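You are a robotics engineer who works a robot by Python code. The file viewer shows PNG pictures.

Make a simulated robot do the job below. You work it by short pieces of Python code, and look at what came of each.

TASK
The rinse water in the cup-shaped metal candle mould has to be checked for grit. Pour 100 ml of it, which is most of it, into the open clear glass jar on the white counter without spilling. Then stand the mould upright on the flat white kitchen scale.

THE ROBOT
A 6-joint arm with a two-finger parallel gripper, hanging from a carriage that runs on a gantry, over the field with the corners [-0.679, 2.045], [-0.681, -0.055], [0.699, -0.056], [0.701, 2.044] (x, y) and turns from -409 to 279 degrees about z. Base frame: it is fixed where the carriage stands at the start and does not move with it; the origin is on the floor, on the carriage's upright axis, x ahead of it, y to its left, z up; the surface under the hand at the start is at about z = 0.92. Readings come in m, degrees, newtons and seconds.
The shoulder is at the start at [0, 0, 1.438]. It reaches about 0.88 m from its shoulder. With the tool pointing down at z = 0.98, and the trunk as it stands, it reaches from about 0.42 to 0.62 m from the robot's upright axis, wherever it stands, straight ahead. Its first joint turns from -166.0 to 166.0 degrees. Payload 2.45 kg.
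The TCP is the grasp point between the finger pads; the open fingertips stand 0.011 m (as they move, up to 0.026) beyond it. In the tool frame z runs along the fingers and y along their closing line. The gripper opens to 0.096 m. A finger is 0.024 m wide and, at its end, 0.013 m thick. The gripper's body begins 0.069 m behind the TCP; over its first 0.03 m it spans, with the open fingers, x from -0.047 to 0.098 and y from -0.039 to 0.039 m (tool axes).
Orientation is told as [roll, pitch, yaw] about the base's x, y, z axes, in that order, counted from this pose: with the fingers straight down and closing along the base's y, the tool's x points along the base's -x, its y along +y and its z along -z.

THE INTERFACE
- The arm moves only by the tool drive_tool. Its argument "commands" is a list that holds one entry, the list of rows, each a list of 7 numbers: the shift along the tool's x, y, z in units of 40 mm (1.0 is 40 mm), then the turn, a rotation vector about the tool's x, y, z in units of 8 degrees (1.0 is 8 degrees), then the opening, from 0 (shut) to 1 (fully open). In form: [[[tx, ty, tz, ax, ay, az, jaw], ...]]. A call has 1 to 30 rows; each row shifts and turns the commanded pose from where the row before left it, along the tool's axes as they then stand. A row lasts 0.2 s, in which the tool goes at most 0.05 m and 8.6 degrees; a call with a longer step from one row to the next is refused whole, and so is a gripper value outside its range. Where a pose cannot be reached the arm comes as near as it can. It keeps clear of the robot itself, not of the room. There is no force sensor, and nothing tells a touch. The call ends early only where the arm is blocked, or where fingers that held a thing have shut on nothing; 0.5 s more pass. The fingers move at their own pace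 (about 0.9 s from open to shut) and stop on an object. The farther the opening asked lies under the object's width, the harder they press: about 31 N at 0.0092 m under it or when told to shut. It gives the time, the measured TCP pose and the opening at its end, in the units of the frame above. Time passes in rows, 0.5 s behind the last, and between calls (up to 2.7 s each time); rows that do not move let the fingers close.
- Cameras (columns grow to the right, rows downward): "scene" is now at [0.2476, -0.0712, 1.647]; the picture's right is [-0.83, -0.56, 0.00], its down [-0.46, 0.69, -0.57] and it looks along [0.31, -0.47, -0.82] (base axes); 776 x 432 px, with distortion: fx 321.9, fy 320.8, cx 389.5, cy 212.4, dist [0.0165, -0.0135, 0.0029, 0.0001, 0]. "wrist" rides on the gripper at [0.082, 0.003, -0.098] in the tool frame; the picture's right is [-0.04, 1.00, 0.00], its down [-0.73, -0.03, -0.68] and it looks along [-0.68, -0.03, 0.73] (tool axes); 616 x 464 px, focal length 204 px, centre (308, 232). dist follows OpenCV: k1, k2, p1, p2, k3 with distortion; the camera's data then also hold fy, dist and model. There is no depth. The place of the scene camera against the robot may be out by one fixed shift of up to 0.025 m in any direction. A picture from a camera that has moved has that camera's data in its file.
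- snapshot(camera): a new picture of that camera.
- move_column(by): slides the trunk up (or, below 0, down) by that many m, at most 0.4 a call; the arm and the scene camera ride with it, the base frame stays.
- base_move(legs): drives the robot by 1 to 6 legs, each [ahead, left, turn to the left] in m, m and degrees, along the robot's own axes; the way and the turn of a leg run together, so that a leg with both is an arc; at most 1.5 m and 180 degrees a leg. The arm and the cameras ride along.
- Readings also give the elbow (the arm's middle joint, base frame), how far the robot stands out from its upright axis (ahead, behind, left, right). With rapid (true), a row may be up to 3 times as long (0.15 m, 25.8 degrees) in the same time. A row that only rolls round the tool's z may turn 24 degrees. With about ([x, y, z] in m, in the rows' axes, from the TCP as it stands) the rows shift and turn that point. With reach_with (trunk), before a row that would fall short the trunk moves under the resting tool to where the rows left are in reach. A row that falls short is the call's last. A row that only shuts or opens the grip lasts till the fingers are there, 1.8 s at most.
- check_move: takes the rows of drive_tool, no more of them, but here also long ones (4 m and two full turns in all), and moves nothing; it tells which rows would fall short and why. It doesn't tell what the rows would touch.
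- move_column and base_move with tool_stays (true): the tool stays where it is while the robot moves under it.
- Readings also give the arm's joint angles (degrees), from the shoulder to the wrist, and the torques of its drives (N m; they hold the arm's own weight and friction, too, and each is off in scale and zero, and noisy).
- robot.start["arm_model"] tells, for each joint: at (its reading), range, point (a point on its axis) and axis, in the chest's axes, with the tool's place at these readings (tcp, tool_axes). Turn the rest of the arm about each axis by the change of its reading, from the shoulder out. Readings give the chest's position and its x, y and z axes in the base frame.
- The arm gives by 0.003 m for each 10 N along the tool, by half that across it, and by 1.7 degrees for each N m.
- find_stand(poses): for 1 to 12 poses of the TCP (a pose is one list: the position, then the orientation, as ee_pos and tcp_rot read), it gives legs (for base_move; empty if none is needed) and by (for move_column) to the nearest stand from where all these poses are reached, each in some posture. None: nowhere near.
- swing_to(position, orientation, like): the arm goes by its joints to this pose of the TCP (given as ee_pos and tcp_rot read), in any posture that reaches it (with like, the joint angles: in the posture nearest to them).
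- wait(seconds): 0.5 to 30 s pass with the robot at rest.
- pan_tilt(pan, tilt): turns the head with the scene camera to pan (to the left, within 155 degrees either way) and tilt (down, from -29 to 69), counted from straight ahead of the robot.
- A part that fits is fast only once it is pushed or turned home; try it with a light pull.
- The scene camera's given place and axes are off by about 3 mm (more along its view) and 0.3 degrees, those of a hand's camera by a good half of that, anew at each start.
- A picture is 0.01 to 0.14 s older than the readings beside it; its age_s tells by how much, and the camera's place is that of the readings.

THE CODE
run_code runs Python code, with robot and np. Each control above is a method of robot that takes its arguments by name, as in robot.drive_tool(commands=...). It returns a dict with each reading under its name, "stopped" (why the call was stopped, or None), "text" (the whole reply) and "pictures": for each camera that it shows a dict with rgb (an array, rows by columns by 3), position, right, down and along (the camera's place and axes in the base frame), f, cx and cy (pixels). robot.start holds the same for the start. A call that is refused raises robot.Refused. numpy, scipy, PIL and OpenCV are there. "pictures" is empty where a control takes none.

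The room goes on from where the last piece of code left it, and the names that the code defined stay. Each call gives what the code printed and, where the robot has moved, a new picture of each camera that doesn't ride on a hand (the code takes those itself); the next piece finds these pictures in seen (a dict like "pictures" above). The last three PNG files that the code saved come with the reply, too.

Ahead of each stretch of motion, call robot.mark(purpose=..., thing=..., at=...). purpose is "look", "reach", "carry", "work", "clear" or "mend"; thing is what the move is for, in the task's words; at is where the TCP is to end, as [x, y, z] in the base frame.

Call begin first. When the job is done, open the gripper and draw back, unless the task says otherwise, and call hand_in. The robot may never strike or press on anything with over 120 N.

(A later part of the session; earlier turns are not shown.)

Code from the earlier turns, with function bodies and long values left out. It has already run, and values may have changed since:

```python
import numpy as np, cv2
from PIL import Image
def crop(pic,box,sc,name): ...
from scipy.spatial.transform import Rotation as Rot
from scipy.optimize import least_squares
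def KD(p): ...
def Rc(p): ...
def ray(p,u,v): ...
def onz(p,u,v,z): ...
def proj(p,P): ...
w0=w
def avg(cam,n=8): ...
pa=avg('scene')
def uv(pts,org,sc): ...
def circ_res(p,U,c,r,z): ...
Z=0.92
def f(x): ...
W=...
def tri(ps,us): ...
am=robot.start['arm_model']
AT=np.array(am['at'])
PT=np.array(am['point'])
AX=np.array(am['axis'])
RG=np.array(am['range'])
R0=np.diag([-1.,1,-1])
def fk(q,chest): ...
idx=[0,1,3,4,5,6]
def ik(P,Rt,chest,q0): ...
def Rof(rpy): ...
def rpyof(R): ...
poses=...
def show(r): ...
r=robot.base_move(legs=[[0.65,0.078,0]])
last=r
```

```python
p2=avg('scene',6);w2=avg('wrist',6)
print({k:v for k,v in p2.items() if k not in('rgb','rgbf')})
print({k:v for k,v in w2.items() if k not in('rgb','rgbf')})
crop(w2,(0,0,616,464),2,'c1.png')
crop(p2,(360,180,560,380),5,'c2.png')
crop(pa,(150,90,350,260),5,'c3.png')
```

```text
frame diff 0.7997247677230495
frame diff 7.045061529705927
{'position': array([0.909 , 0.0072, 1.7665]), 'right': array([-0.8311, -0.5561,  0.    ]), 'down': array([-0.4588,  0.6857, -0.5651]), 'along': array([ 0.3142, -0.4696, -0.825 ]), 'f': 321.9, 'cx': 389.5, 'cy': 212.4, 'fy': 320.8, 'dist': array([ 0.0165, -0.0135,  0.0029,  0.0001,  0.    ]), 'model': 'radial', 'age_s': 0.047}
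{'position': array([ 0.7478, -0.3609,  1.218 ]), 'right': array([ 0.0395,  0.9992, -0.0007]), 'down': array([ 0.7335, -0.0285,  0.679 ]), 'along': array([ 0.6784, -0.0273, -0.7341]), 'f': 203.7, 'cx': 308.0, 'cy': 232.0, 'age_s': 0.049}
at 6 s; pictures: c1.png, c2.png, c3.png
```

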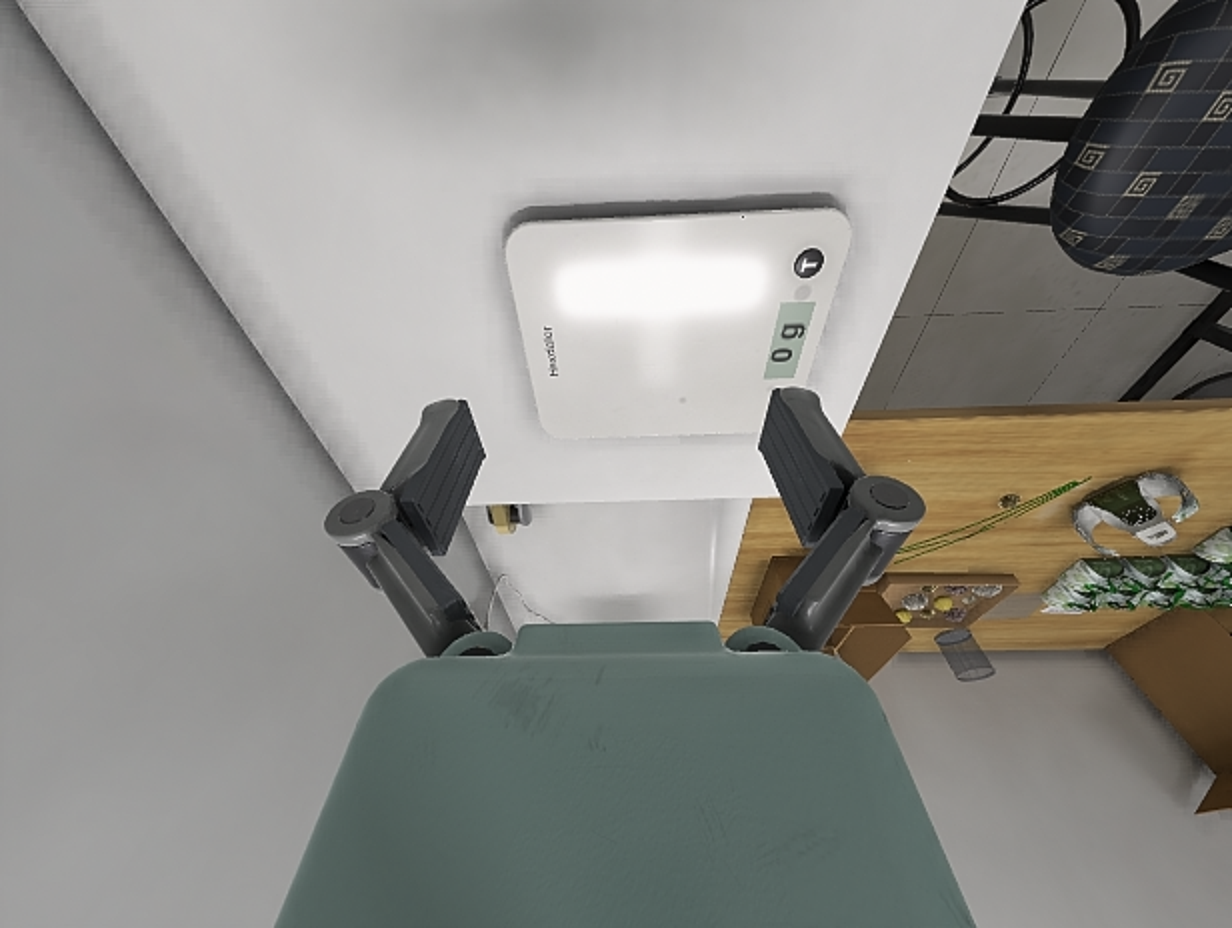

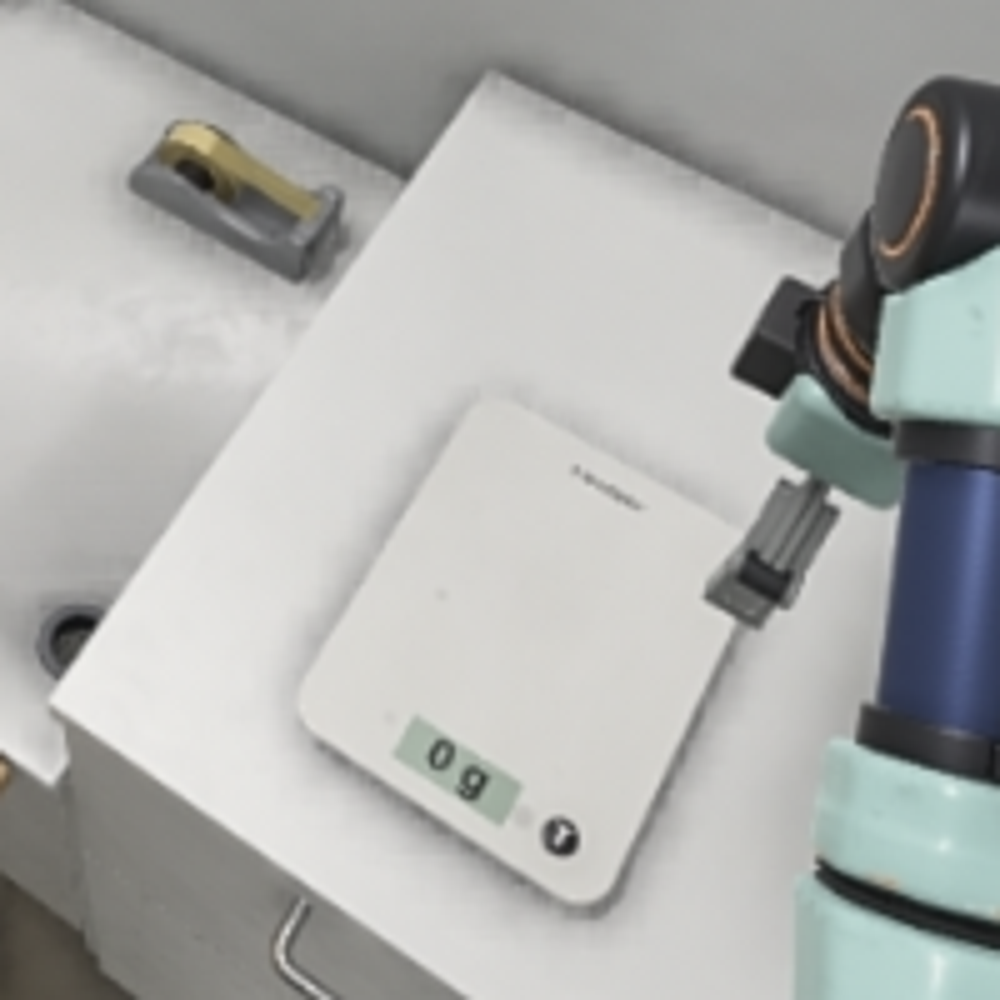

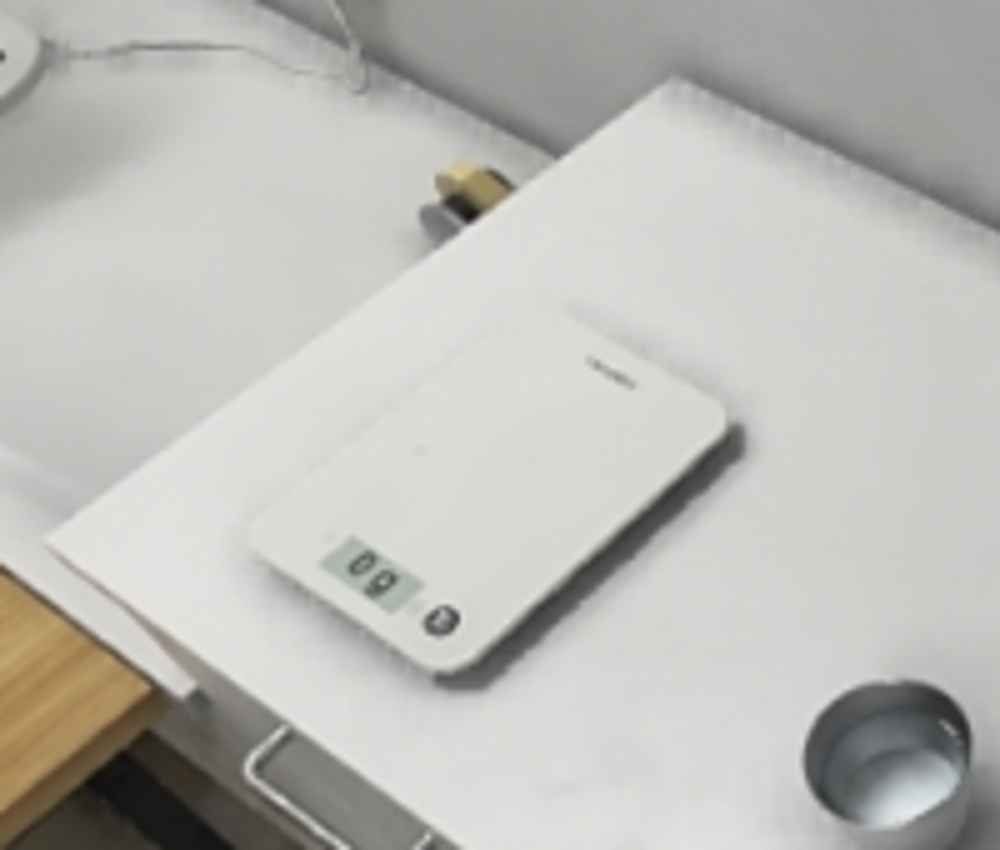

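```python
A=uv([(441,620),(419,450),(351,537),(425,587),(48,540),(677,76)],(150,90),5)
B=uv([(560,836),(441,595),(416,716),(523,783),(51,700),(492,70)],(360,180),5)
C=uv([(808.5,263),(682.5,400),(763.5,379),(781,302)],(0,0),2)
for i,n in enumerate(['T','spot','d1','d2','cf','cb']):
    X,e=tri([pa,p2],[A[i],B[i]]);print(n,X,np.round(e,4))
    if i<4: print('   wrist on that z',onz(w2,*C[i],X[2]),tri([pa,p2,w2],[A[i],B[i],C[i]])[0])
for q_ in uv([(502,224),(857,207),(797,432),(543,439)],(0,0),2): print(onz(w2,*q_,0.94))
def pose(r): return np.array(r['ee_pos']),Rof(r['tcp_rot'])
def rows_from(P0,R0_,path):
    rows=[];P=np.array(P0,float);R=R0_
    for Pn,Rn,j in path:
        t=R.T@(np.array(Pn)-P)/0.04;a=np.degrees(Rot.from_matrix(R.T@Rn).as_rotvec())/8
        rows.append([float(x) for x in np.r_[t,a,j]]);P=np.array(Pn,float);R=Rn
    return rows
def sm(t): return t*t*(3-2*t)
def seg(P0,R0_,P1,R1,n,j,ease=sm):
    rv=Rot.from_matrix(R1@R0_.T).as_rotvec()
    return [(np.array(P0)+(np.array(P1)-P0)*ease(k/n),Rot.from_rotvec(rv*ease(k/n)).as_matrix()@R0_,j) for k in range(1,n+1)]
P,R=pose(last)
path=seg(P,R,[0.70,-0.303,1.035],Rof([0,55,0]),11,1.0)
rows=rows_from(P,R,path);print(np.round(rows,2))
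print(robot.check_move(commands=[rows_from(P,R,path+seg(path[-1][0],path[-1][1],[.576,-.303,.947],path[-1][1],6,1.))])['text'])
```

```text
T [ 0.8419 -0.2447  0.9488] [0.0008 0.0008]
   wrist on that z [ 0.8316 -0.2462  0.9488] [ 0.8384 -0.2448  0.9478]
spot [ 0.9441 -0.3179  0.9475] [0.0006 0.0006]
   wrist on that z [ 0.93   -0.3166  0.9475] [ 0.941  -0.3174  0.9444]
d1 [ 0.9255 -0.2556  0.9484] [0.0004 0.0004]
   wrist on that z [ 0.913  -0.2571  0.9484] [ 0.9227 -0.2556  0.9453]
d2 [ 0.8671 -0.256   0.9473] [0.0003 0.0003]
   wrist on that z [ 0.8556 -0.257   0.9473] [ 0.8635 -0.2559  0.946 ]
cf [ 1.0855 -0.166   0.9265] [0.001 0.001]
cb [ 1.0837 -0.6592  0.9275] [0.0005 0.0005]
[ 0.8049 -0.4325  0.94  ]
[ 0.8044 -0.2226  0.94  ]
[ 0.9719 -0.2142  0.94  ]
[ 0.9711 -0.4349  0.94  ]
[[0.08 0.03 0.05 0.   0.16 0.   1.  ]
 [0.2  0.09 0.14 0.   0.44 0.   1.  ]
 [0.29 0.14 0.23 0.   0.66 0.   1.  ]
 [0.33 0.18 0.31 0.   0.81 0.   1.  ]
 [0.33 0.2  0.39 0.   0.9  0.   1.  ]
 [0.29 0.2  0.44 0.   0.93 0.   1.  ]
 [0.22 0.2  0.46 0.   0.9  0.   1.  ]
 [0.14 0.18 0.43 0.   0.81 0.   1.  ]
 [0.07 0.14 0.36 0.   0.66 0.   1.  ]
 [0.03 0.09 0.25 0.   0.44 0.   1.  ]
 [0.   0.03 0.09 0.   0.16 0.   1.  ]]
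every row is in reach
at 6 s; pictures: scene
```

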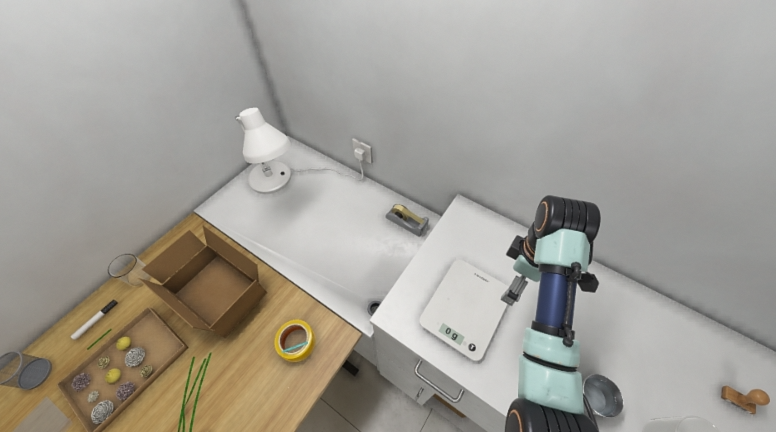

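```python
robot.mark(purpose='reach',thing='metal candle mould',at=[0.70,-0.303,1.035])
r=robot.drive_tool(commands=[rows]);show(r);last=r
cmdP,cmdR=path[-1][0],path[-1][1]
w3=avg('wrist',12)
print({k:v for k,v in w3.items() if k not in('rgb','rgbf')})
crop(w3,(0,0,616,464),2,'c1.png')
u=proj(w3,[.576,-.303,.95])[0];print(u)
b3=(int(u[0])-60,int(u[1])-60,int(u[0])+60,int(u[1])+60);print(b3)
crop(w3,b3,9,'c2.png')
```

```text
{'stopped': None, 't': 8.2, 'ee_pos': [0.699, -0.3029, 1.0349], 'tcp_rot': [-0.1, 55.2, -0.1], 'width': 0.0962, 'joint angles': [60.1, 17.5, 0.0, 66.2, -49.3, -110.1, -66.6], 'joint torques': [1.96, 11.83, -0.12, 6.43, -1.2, -0.58, 0.15], 'trunk travel left (down, up)': [-0.591, 0.011], 'robot x, y, heading': [0.6613, 0.0801, 0.2], 'chest position': [0.6611, 0.0788, 1.5575]}
frame diff 8.349016644275265
{'position': array([ 0.7318, -0.2996,  1.1578]), 'right': array([ 0.0222,  0.9992, -0.0344]), 'down': array([ 0.9763, -0.029 , -0.2144]), 'along': array([-0.2153, -0.0289, -0.9761]), 'f': 203.7, 'cx': 308.0, 'cy': 232.0, 'age_s': 0.025}
[308.2518 139.4369]
(248, 79, 368, 199)
at 8 s; pictures: scene, c1.png, c2.png
```

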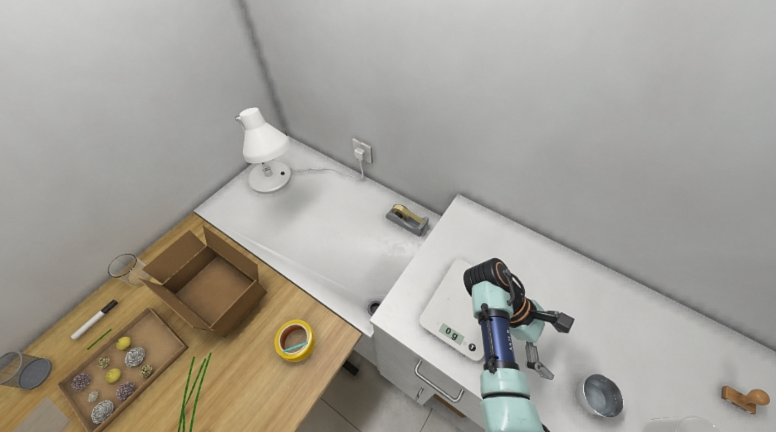

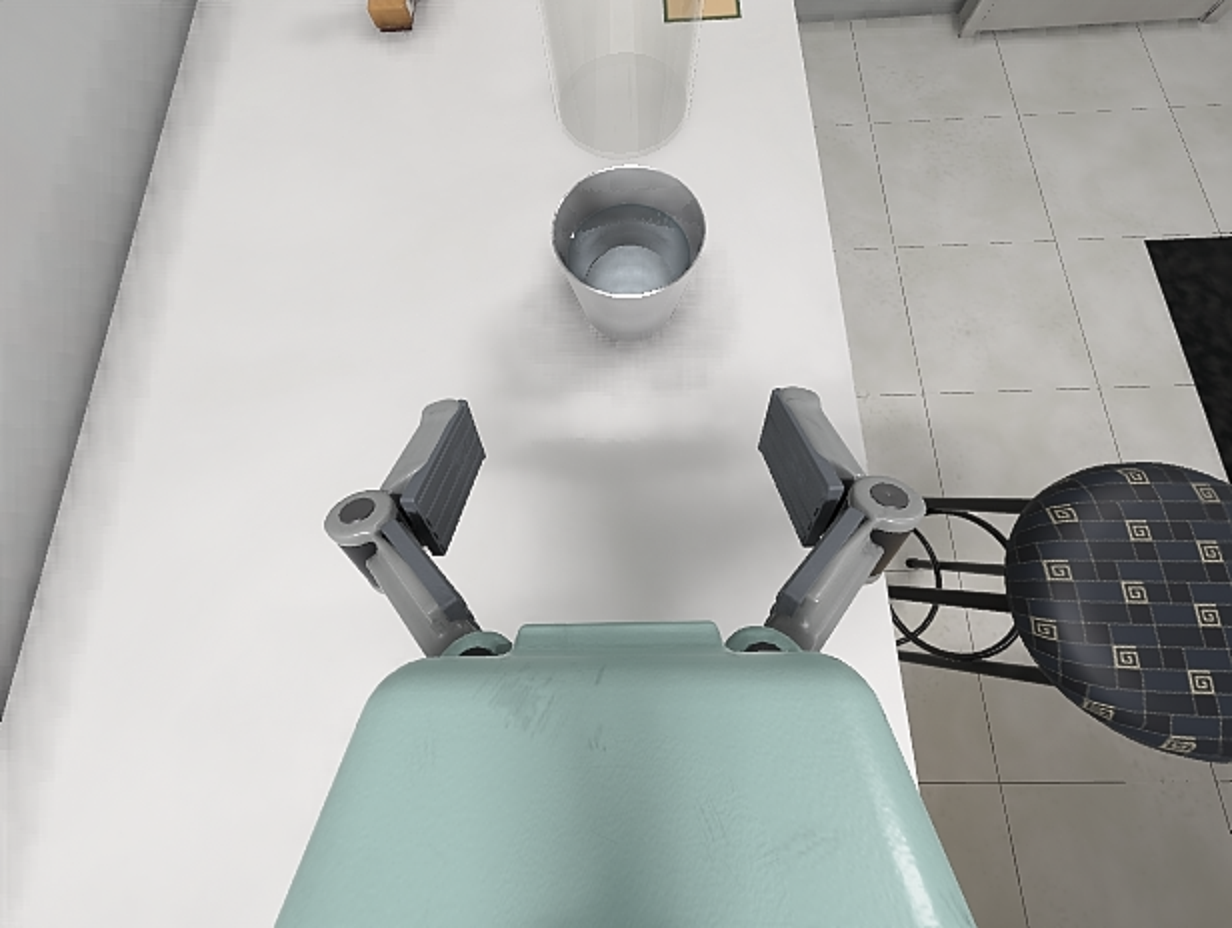

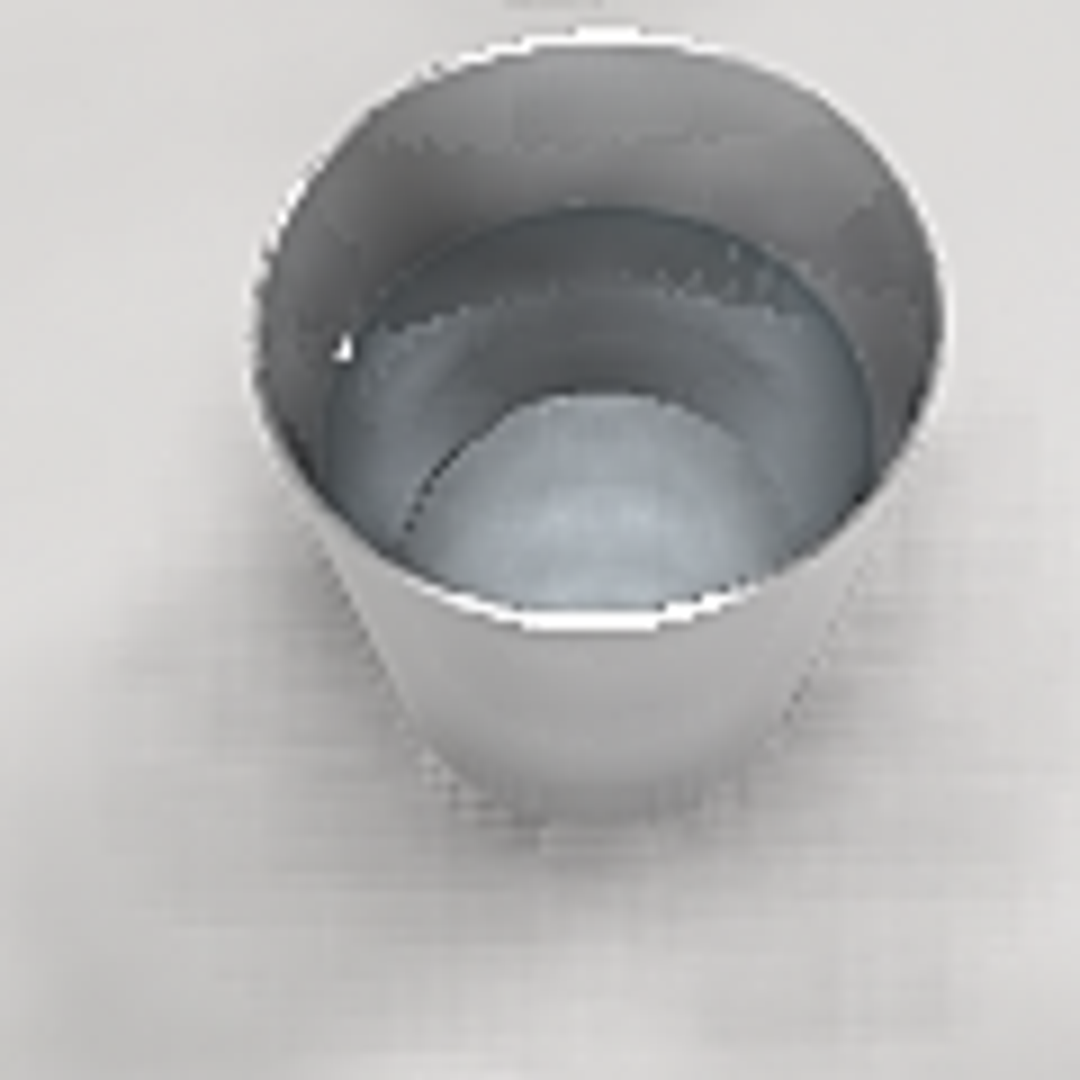

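```python
o=b3[:2]
rim3=uv([(262,340),(285,235),(345,135),(450,70),(600,42),(740,65),(860,150),(925,250),(940,340),(915,435),(850,520),(760,578),(600,610),(450,587),(340,515),(280,425)],o,9)
wat3=uv([(322,440),(370,320),(450,245),(520,218),(600,206),(700,222),(790,275),(850,355),(876,440)],o,9)
bi3=uv([(408,525),(440,465),(500,415),(600,392),(690,405),(760,460)],o,9)
bo3=uv([(430,760),(500,815),(600,835),(700,805),(770,745)],o,9)
def f(x):
    c=x[:2];R,h,rb,hw=x[2:]
    return np.r_[circ_res(w3,rim3,c,R,Z+h),0.5*circ_res(w3,bo3,c,rb+.001,Z),circ_res(w3,bi3,c,rb,Z+.002),circ_res(w3,wat3,c,rb+(R-rb)*(hw-.002)/(h-.002),Z+hw)]
r_=least_squares(f,[.58,-.3,.04,.06,.03,.03]);print(r_.x,np.abs(r_.fun).max())
c=r_.x[:2];R_,h,rb,hw=r_.x[2:];rw=rb+(R_-rb)*(hw-.002)/(h-.002)
print('V',np.pi*(hw-.002)/3*(rb*rb+rb*rw+rw*rw)*1e6)
jb3=uv([(557,115),(580,146),(625,157),(670,140),(690,105)],(0,0),2)
print(least_squares(lambda x:circ_res(w3,jb3,x[:2],x[2],Z),[.41,-.3,.05]).x)
p3=avg('scene',6)
crop(p3,(460,240,740,432),4,'c1.png')
crop(w3,(250,0,370,100),9,'c2.png')
```

```text
[ 0.5632 -0.296   0.0395  0.054   0.0333  0.0319] 0.002488730471811588
V 115.66089017407519
[ 0.4038 -0.2963  0.0497]
frame diff 0.7989611174748632
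at 8 s; pictures: c1.png, c2.png
```

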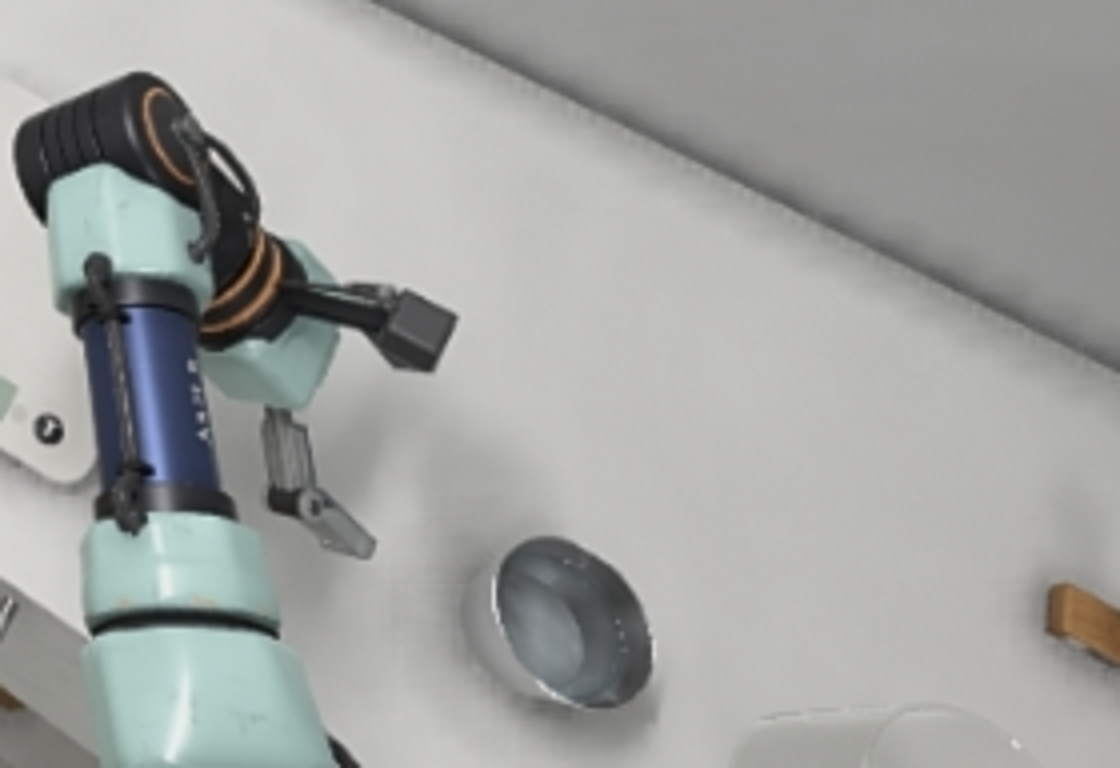

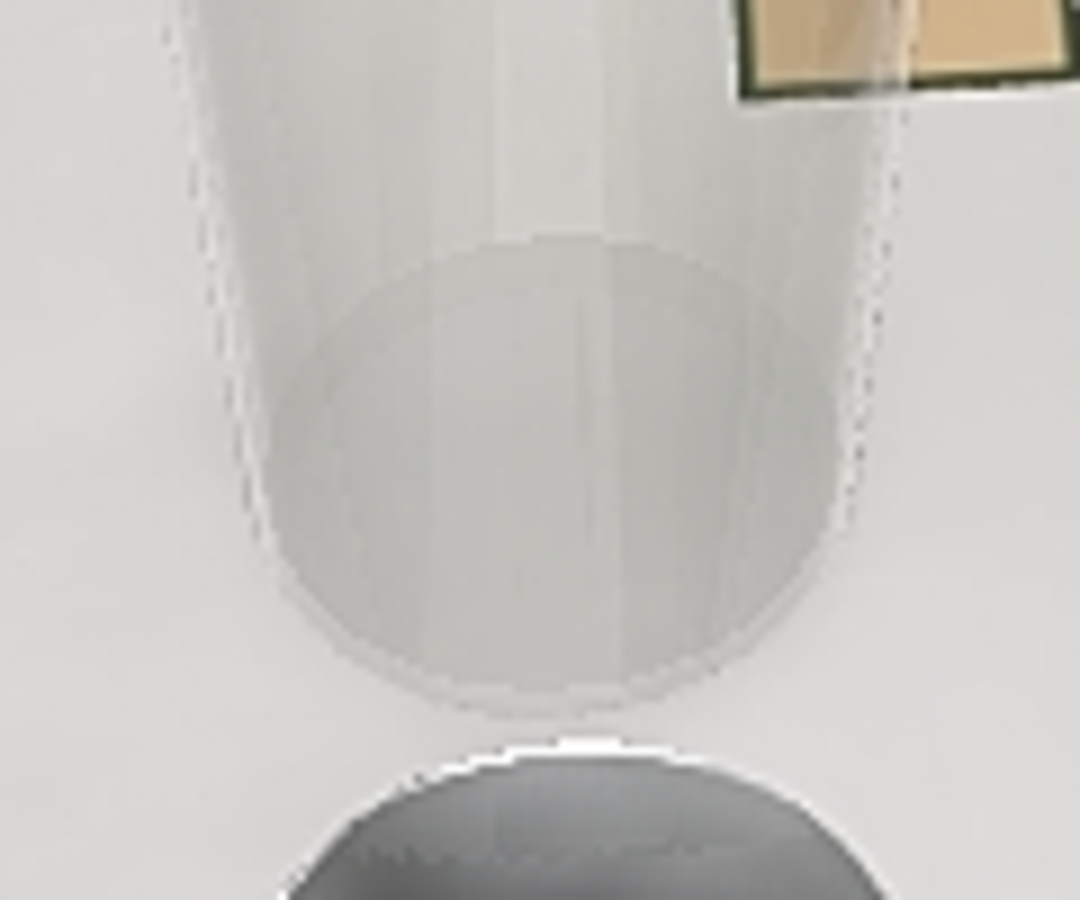

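```python
def go(path,**kw):
    global cmdP,cmdR,last
    rows=rows_from(cmdP,cmdR,path)
    r=robot.drive_tool(commands=[rows],**kw);show(r);last=r
    cmdP,cmdR=np.array(path[-1][0]),path[-1][1]
    return r
robot.mark(purpose='reach',thing='metal candle mould',at=[0.632,-0.297,0.992])
r=go(seg(cmdP,cmdR,[0.632,-0.297,0.992],cmdR,5,1.0))
w4=avg('wrist',16)
print({k:v for k,v in w4.items() if k not in('rgb','rgbf')})
crop(w4,(0,0,616,464),2,'c1.png')
u=proj(w4,[.563,-.296,.955])[0];print(u)
b4=(int(u[0])-70,int(u[1])-70,int(u[0])+70,int(u[1])+70);print(b4)
crop(w4,b4,8,'c2.png')
```

```text
{'stopped': None, 't': 9.7, 'ee_pos': [0.6307, -0.2986, 0.992], 'tcp_rot': [-0.2, 55.1, -0.1], 'width': 0.0962, 'joint angles': [68.1, 13.2, 0.0, 64.0, -50.6, -99.8, -66.7], 'joint torques': [2.48, 10.41, 0.27, 6.05, -1.28, -0.64, 0.08], 'trunk travel left (down, up)': [-0.591, 0.011], 'robot x, y, heading': [0.6613, 0.0801, 0.2], 'chest position': [0.6612, 0.0787, 1.5575]}
frame diff 1.306928972607852
{'position': array([ 0.6643, -0.2955,  1.1142]), 'right': array([ 0.0225,  0.9992, -0.0336]), 'down': array([ 0.9765, -0.0292, -0.2135]), 'along': array([-0.2143, -0.0279, -0.9764]), 'f': 203.7, 'cx': 308.0, 'cy': 232.0, 'age_s': 0.038}
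[310.9552 157.3617]
(240, 87, 380, 227)
at 10 s; pictures: scene, c1.png, c2.png
```

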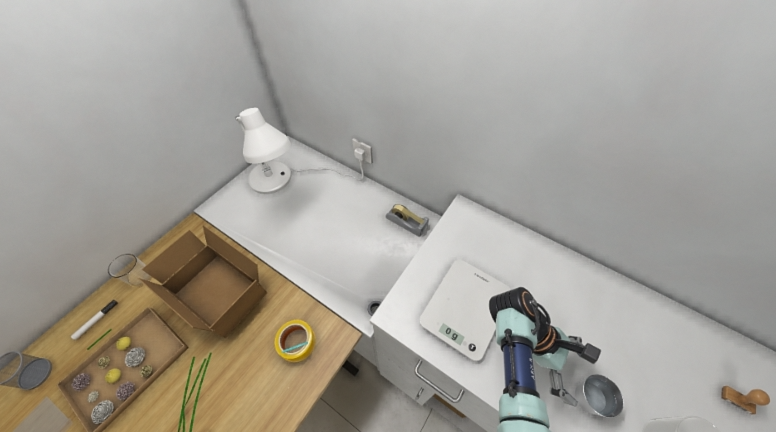

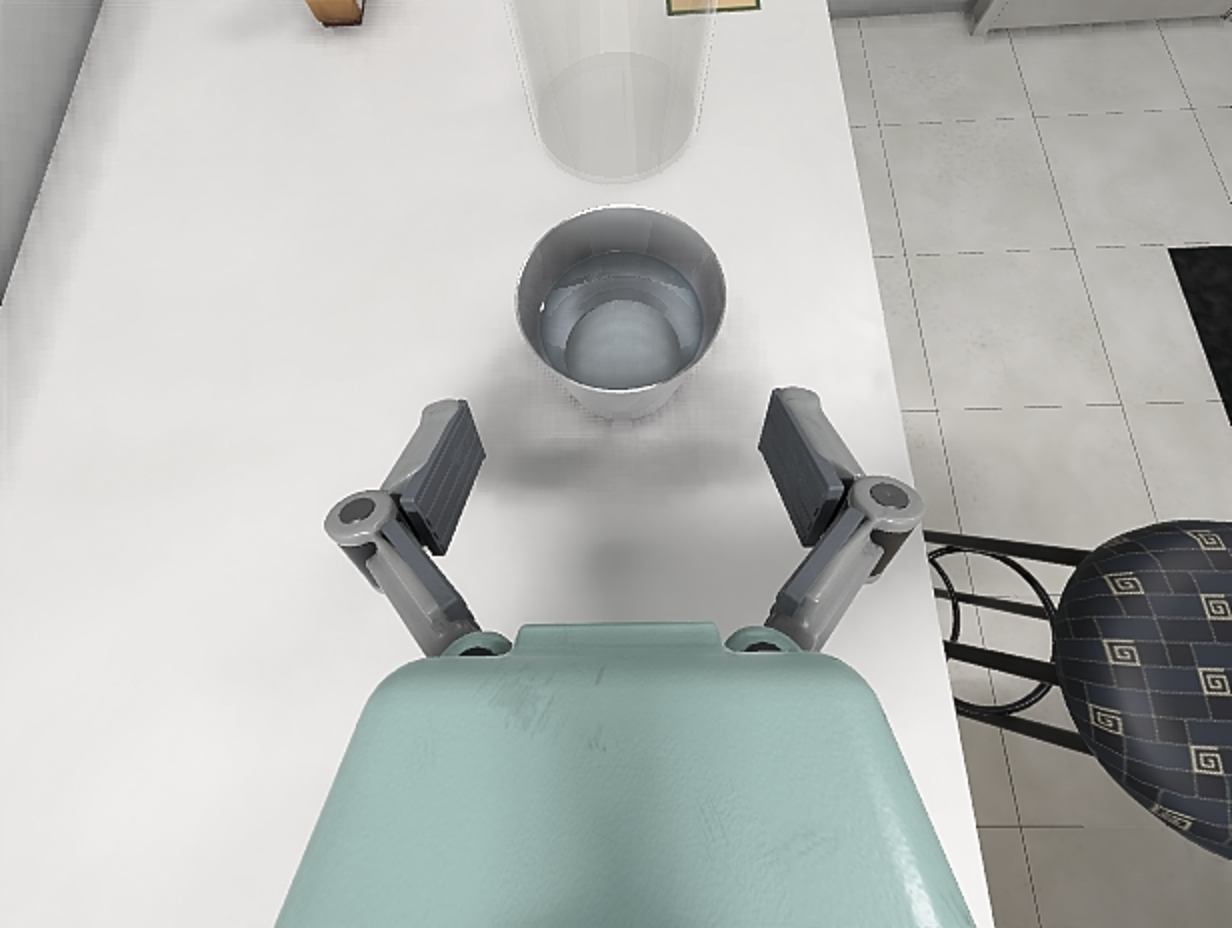

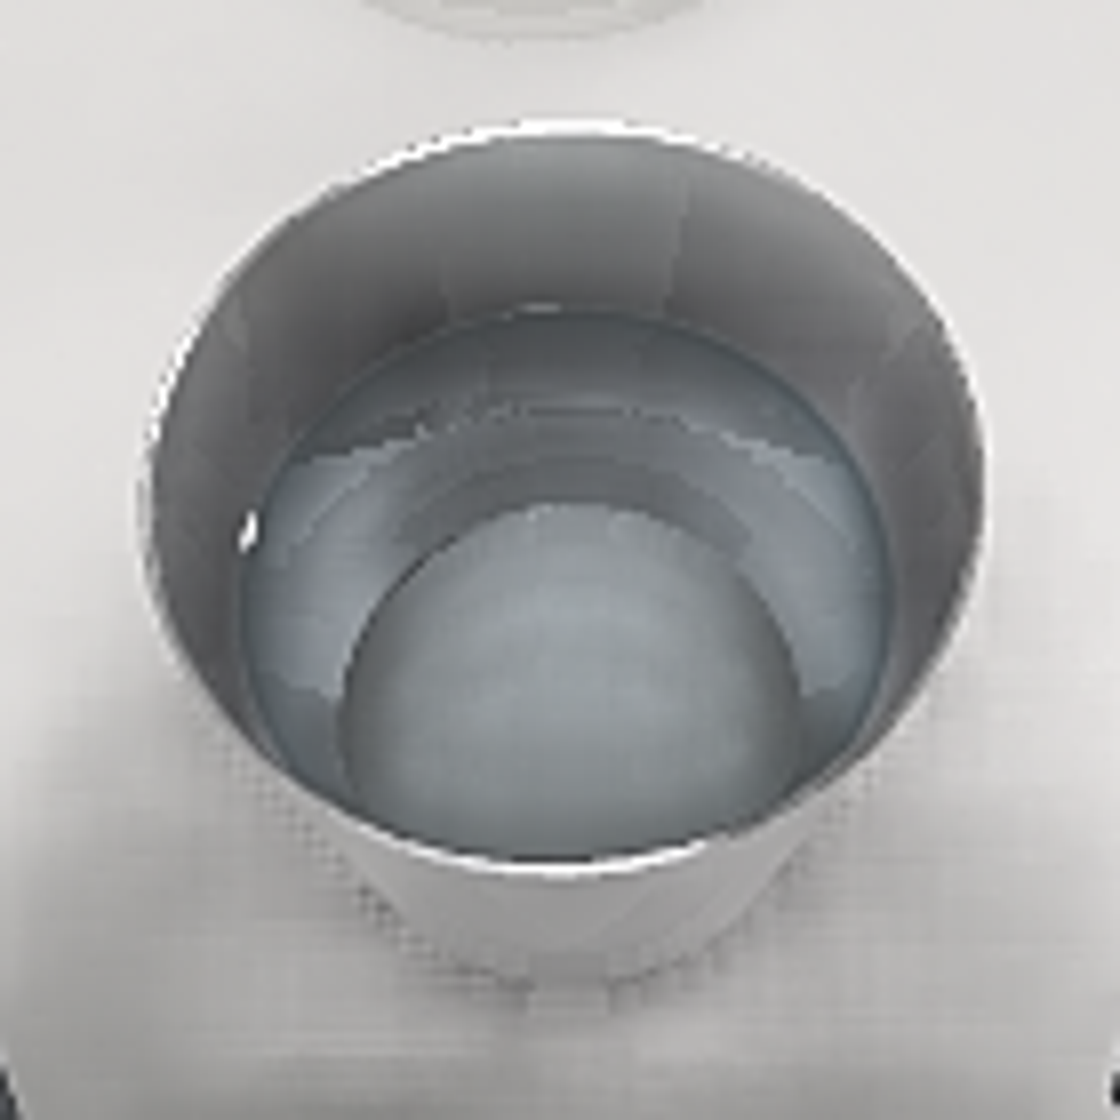

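```python
o=b4[:2]
rim4=uv([(152,500),(175,385),(240,270),(330,198),(440,150),(570,133),(700,153),(810,205),(900,285),(960,385),(982,490),(960,605),(900,715),(810,795),(700,840),(560,861),(420,842),(300,783),(205,680),(163,580)],o,8)
wat4=uv([(241,610),(262,505),(330,405),(420,340),(560,309),(680,328),(780,385),(855,475),(892,590),(880,690),(260,715)],o,8)
bi4=uv([(341,740),(355,655),(410,572),(480,522),(570,501),(660,518),(735,570),(787,650),(802,725)],o,8)
bo4=uv([(400,915),(470,965),(570,985),(670,960),(740,910)],o,8)
def f(x):
    c=x[:2];R,zr,rb,zb,rw,zw=x[2:]
    return np.r_[circ_res(w3,rim3,c,R,zr),circ_res(w4,rim4,c,R,zr),circ_res(w3,bi3,c,rb,zb),circ_res(w4,bi4,c,rb,zb),circ_res(w3,wat3,c,rw,zw),circ_res(w4,wat4,c,rw,zw)]
r_=least_squares(f,[.563,-.3,.04,.975,.03,.922,.036,.95]);print(r_.x,np.abs(r_.fun).max(),r_.fun.std())
c=r_.x[:2];R_,zr,rb,zb,rw,zw=r_.x[2:]
print('V',np.pi*(zw-zb)/3*(rb*rb+rb*rw+rw*rw)*1e6,'cone rw',rb+(R_-rb)*(zw-zb)/(zr-zb))
print(least_squares(lambda x:np.r_[circ_res(w3,bo3,c,x[0],x[1]),circ_res(w4,bo4,c,x[0],x[1])],[.03,.92]).x)
for nm,a,b in(('rim',rim3,rim4),('wat',wat3,wat4),('bi',bi3,bi4)):
    print(nm,least_squares(lambda x:np.r_[circ_res(w3,a,x[:2],x[2],x[3]),circ_res(w4,b,x[:2],x[2],x[3])],[.56,-.3,.03,.92]).x)
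# counter height: front edge and card corner seen from several wrist places
for z in(.912,.916,.92,.924):
    print(z,onz(w0,450,327,z)[1],onz(w0,615,166,z)[1],onz(w2,470,107,z)[1],onz(w3,*uv([(830,240)],(0,0),2)[0],z)[1],onz(w4,*uv([(900,400)],(0,0),2)[0],z)[1],'card',onz(w0,*W[1],z)[:2],onz(w3,*uv([(741,18)],(0,0),2)[0],z)[:2],onz(w4,*uv([(761,10)],(0,0),2)[0],z)[:2])
# finger pad corners in tool frame
P,R=pose(last)
for q_ in uv([(467,400),(486,456),(445,556),(413,503),(777,389),(758,447),(805,547),(837,490)],(0,0),2):
    d=R.T@ray(w4,*q_);o_=R.T@(w4['position']-P);y=np.sign(d[1])*.048;print(o_+d*(y-o_[1])/d[1])
```

```text
[ 0.5734 -0.2965  0.037   0.9851  0.026   0.9438  0.0328  0.9667] 0.0010950386931357636 0.0004173044456767849
V 62.52659088505015 cone rw 0.03209578981027218
[0.027 0.921]
rim [ 0.5726 -0.2964  0.0372  0.9841]
wat [ 0.5735 -0.2967  0.0328  0.9668]
bi [ 0.5755 -0.2965  0.0256  0.947 ]
0.912 -0.1496573275684372 -0.1509994325635261 -0.15230437891006476 -0.15657744284700614 -0.15503238658474705 card [ 0.3333 -0.1934] [ 0.3131 -0.1991] [ 0.3146 -0.199 ]
0.916 -0.15592138111324633 -0.15723442048851738 -0.15503111905503122 -0.1589049051277709 -0.15781117221116156 card [ 0.3279 -0.1987] [ 0.3199 -0.2008] [ 0.3215 -0.2009]
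0.92 -0.16218543465805546 -0.16346940841350877 -0.1577578591999977 -0.16123236740853564 -0.16058995783757607 card [ 0.3225 -0.2041] [ 0.3268 -0.2024] [ 0.3284 -0.2028]
0.924 -0.16844948820286465 -0.1697043963385001 -0.1604845993449642 -0.16355982968930038 -0.16336874346399058 card [ 0.3172 -0.2094] [ 0.3336 -0.2041] [ 0.3353 -0.2047]
[ 0.0096 -0.048   0.0127]
[-0.0143 -0.048   0.0125]
[-0.0113 -0.048  -0.0322]
[ 0.0112 -0.048  -0.0329]
[0.0134 0.048  0.007 ]
[-0.0117  0.048   0.0099]
[-0.0078  0.048  -0.0346]
[ 0.0153  0.048  -0.0364]
at 10 s; pictures: none, as the robot has not moved
```

```python
def refr(p,u,v,zw,zb,n):
    d=ray(p,u,v);X=onz(p,u,v,zw);h=d[:2]/n;dz=-np.sqrt(1-h@h)
    return X[:2]+h*(zb-zw)/dz
def rres(p,U,c,r,zw,zb,n): return np.array([np.linalg.norm(refr(p,u,v,zw,zb,n)-c)-r for u,v in U])
for n in (1.0,1.2,1.33,1.5):
  def f(x):
    c=x[:2];R,zr,rb,zb,zw=x[2:];rw=rb+(R-rb)*(zw-zb)/(zr-zb)
    return np.r_[circ_res(w3,rim3,c,R,zr),circ_res(w4,rim4,c,R,zr),rres(w3,bi3,c,rb,zw,zb,n),rres(w4,bi4,c,rb,zw,zb,n),circ_res(w3,wat3,c,rw,zw),circ_res(w4,wat4,c,rw,zw)]
  r_=least_squares(f,[.563,-.3,.04,.975,.03,.922,.95]);print(n,r_.x,np.abs(r_.fun).max(),r_.fun.std())
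  c=r_.x[:2];R_,zr,rb,zb,zw=r_.x[2:];rw=rb+(R_-rb)*(zw-zb)/(zr-zb)
  print('V',np.pi*(zw-zb)/3*(rb*rb+rb*rw+rw*rw)*1e6,'cone rw',rw)
from PIL import ImageDraw
def circ(c,r,z,n=72): 
    a=np.linspace(0,2*np.pi,n);return np.c_[c[0]+r*np.cos(a),c[1]+r*np.sin(a),np.full(n,z)]
def overlay(pic,box,sc,curves,name):
    im=Image.fromarray(pic['rgb']).crop(box); im=im.resize((int(im.width*sc),int(im.height*sc)),Image.BICUBIC);d=ImageDraw.Draw(im)
    for Pn,col in curves:
        U=(proj(pic,Pn)+0.5-np.array(box[:2]))*sc
        for x,y in U: d.ellipse((x-1.5,y-1.5,x+1.5,y+1.5),fill=col)
    im.save(name)
c=np.array([.573,-.2965])
cv=[(circ(c,.038,.9845),'red'),(circ(c,.027,.92),'blue'),(circ(c,.0325,.952),'green')]
overlay(w3,b3,9,cv,'c1.png')
sh=np.array([.008,-.003,.006])
overlay(pa,(305,220,355,270),18,[(a+sh,b) for a,b in cv],'c2.png')
overlay(p3,(570,365,630,425),15,[(a+sh,b) for a,b in cv],'c3.png')
```

```text
1.0 [ 0.5735 -0.2965  0.037   0.9852  0.0263  0.9434  0.9673] 0.0010598277018721083 0.00043318779598089445
V 65.18142548236331 cone rw 0.03243336670932169
1.2 [ 0.5729 -0.2965  0.0371  0.9845  0.0263  0.9357  0.966 ] 0.0010654490672529146 0.0004061317536722973
V 83.97396771736045 cone rw 0.033009673956853856
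1.33 [ 0.5728 -0.2965  0.0372  0.9844  0.0262  0.9315  0.9654] 0.0010762475746704664 0.0004146718535704117
V 94.92046935466452 cone rw 0.0332589762685294
1.5 [ 0.5727 -0.2965  0.0372  0.9842  0.0262  0.9264  0.9649] 0.0010929367824072042 0.0004351485238174423
V 108.3828086992864 cone rw 0.033511670482935185
at 10 s; pictures: c1.png, c2.png, c3.png
```

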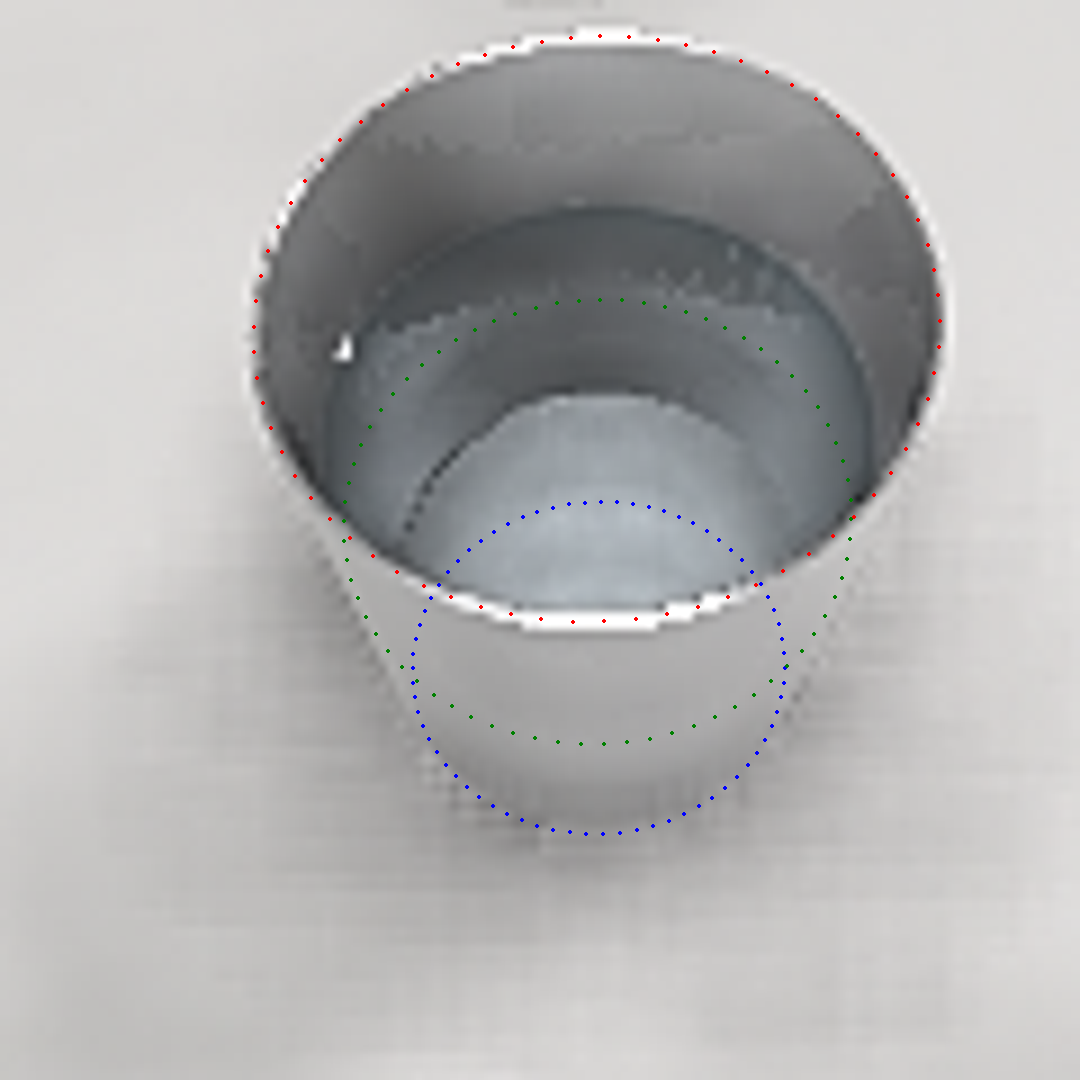

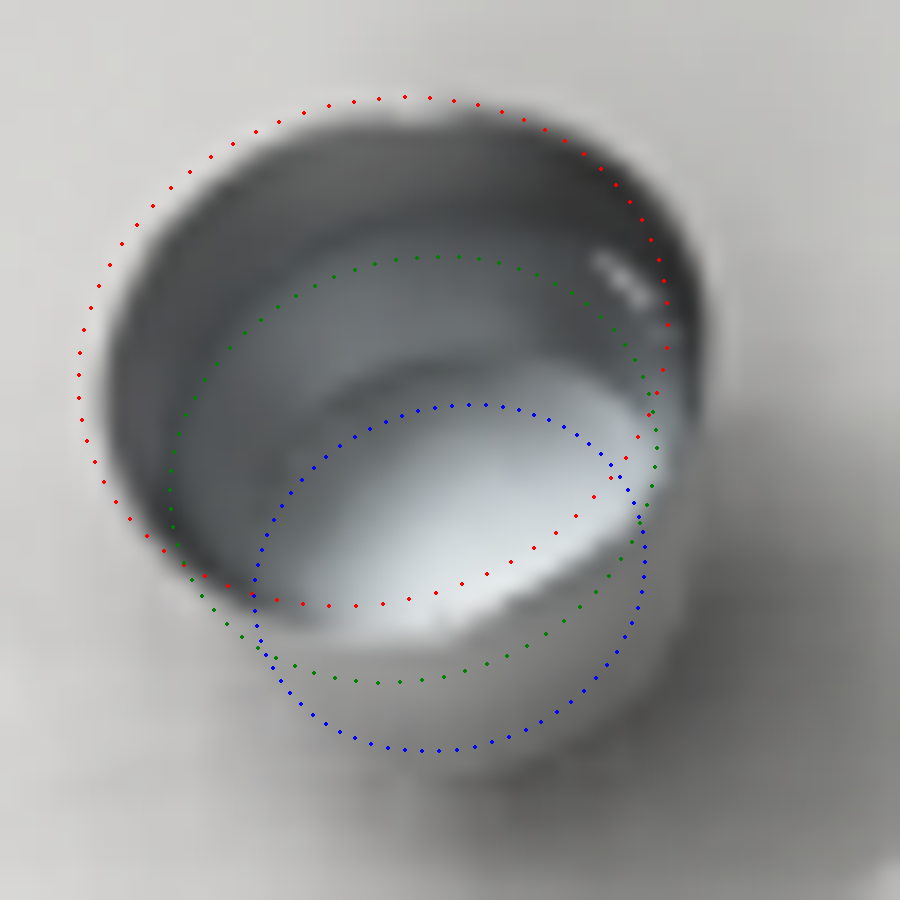

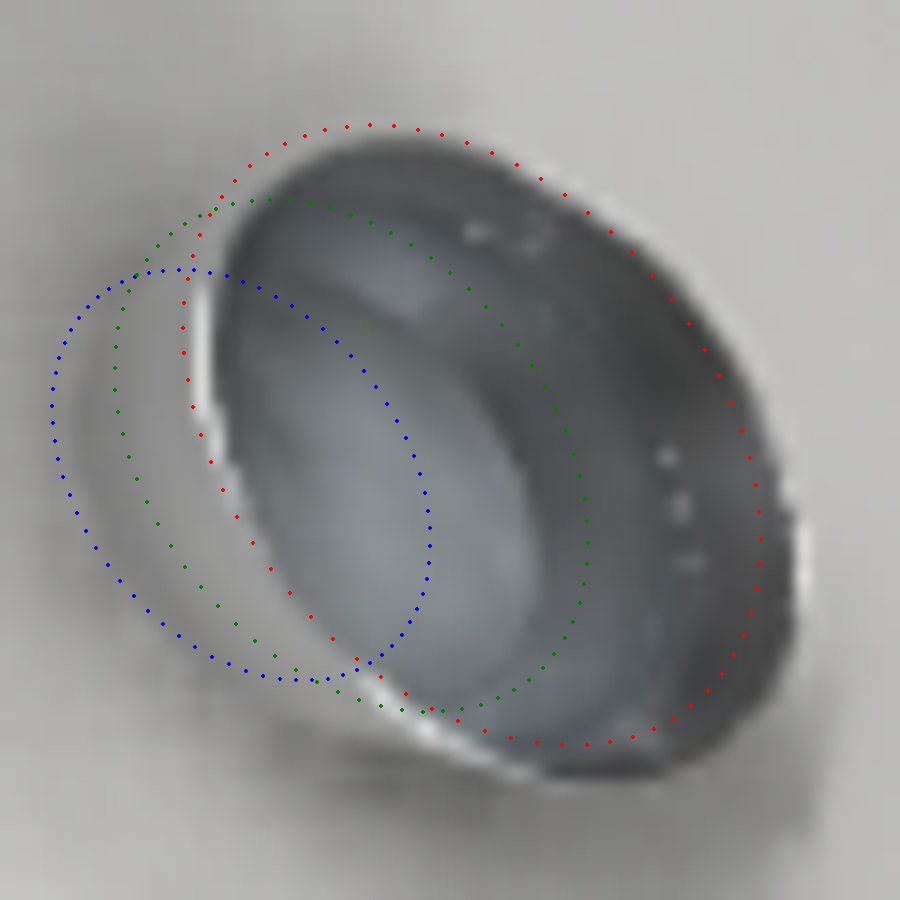

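```python
robot.mark(purpose='reach',thing='metal candle mould',at=[0.571,-0.296,0.952])
r=go(seg(cmdP,cmdR,[0.5715,-0.2955,0.952],cmdR,6,1.0))
w5=avg('wrist',16)
print({k:v for k,v in w5.items() if k not in('rgb','rgbf')})
crop(w5,(0,0,616,464),2,'c1.png')
u=proj(w5,[.571,-.296,.975])[0];print(u)
b5=(int(u[0])-95,int(u[1])-95,int(u[0])+95,int(u[1])+95);print(b5)
crop(w5,b5,6,'c2.png')
```

```text
{'stopped': None, 't': 11.3, 'ee_pos': [0.572, -0.2954, 0.9526], 'tcp_rot': [-0.2, 55.1, -0.1], 'width': 0.0962, 'joint angles': [76.1, 12.7, 0.0, 56.7, -52.8, -89.0, -65.3], 'joint torques': [2.75, 9.46, 0.2, 6.26, -1.2, -0.56, 0.11], 'trunk travel left (down, up)': [-0.591, 0.011], 'robot x, y, heading': [0.6613, 0.0801, 0.2], 'chest position': [0.6612, 0.0788, 1.5575]}
frame diff 2.7051134031198685
{'position': array([ 0.605 , -0.2945,  1.0752]), 'right': array([ 0.0232,  0.9992, -0.0321]), 'down': array([ 0.9765, -0.0296, -0.2135]), 'along': array([-0.2142, -0.0264, -0.9764]), 'f': 203.7, 'cx': 308.0, 'cy': 232.0, 'age_s': 0.034}
[309.7992 209.2123]
(214, 114, 404, 304)
at 11 s; pictures: scene, c1.png, c2.png
```

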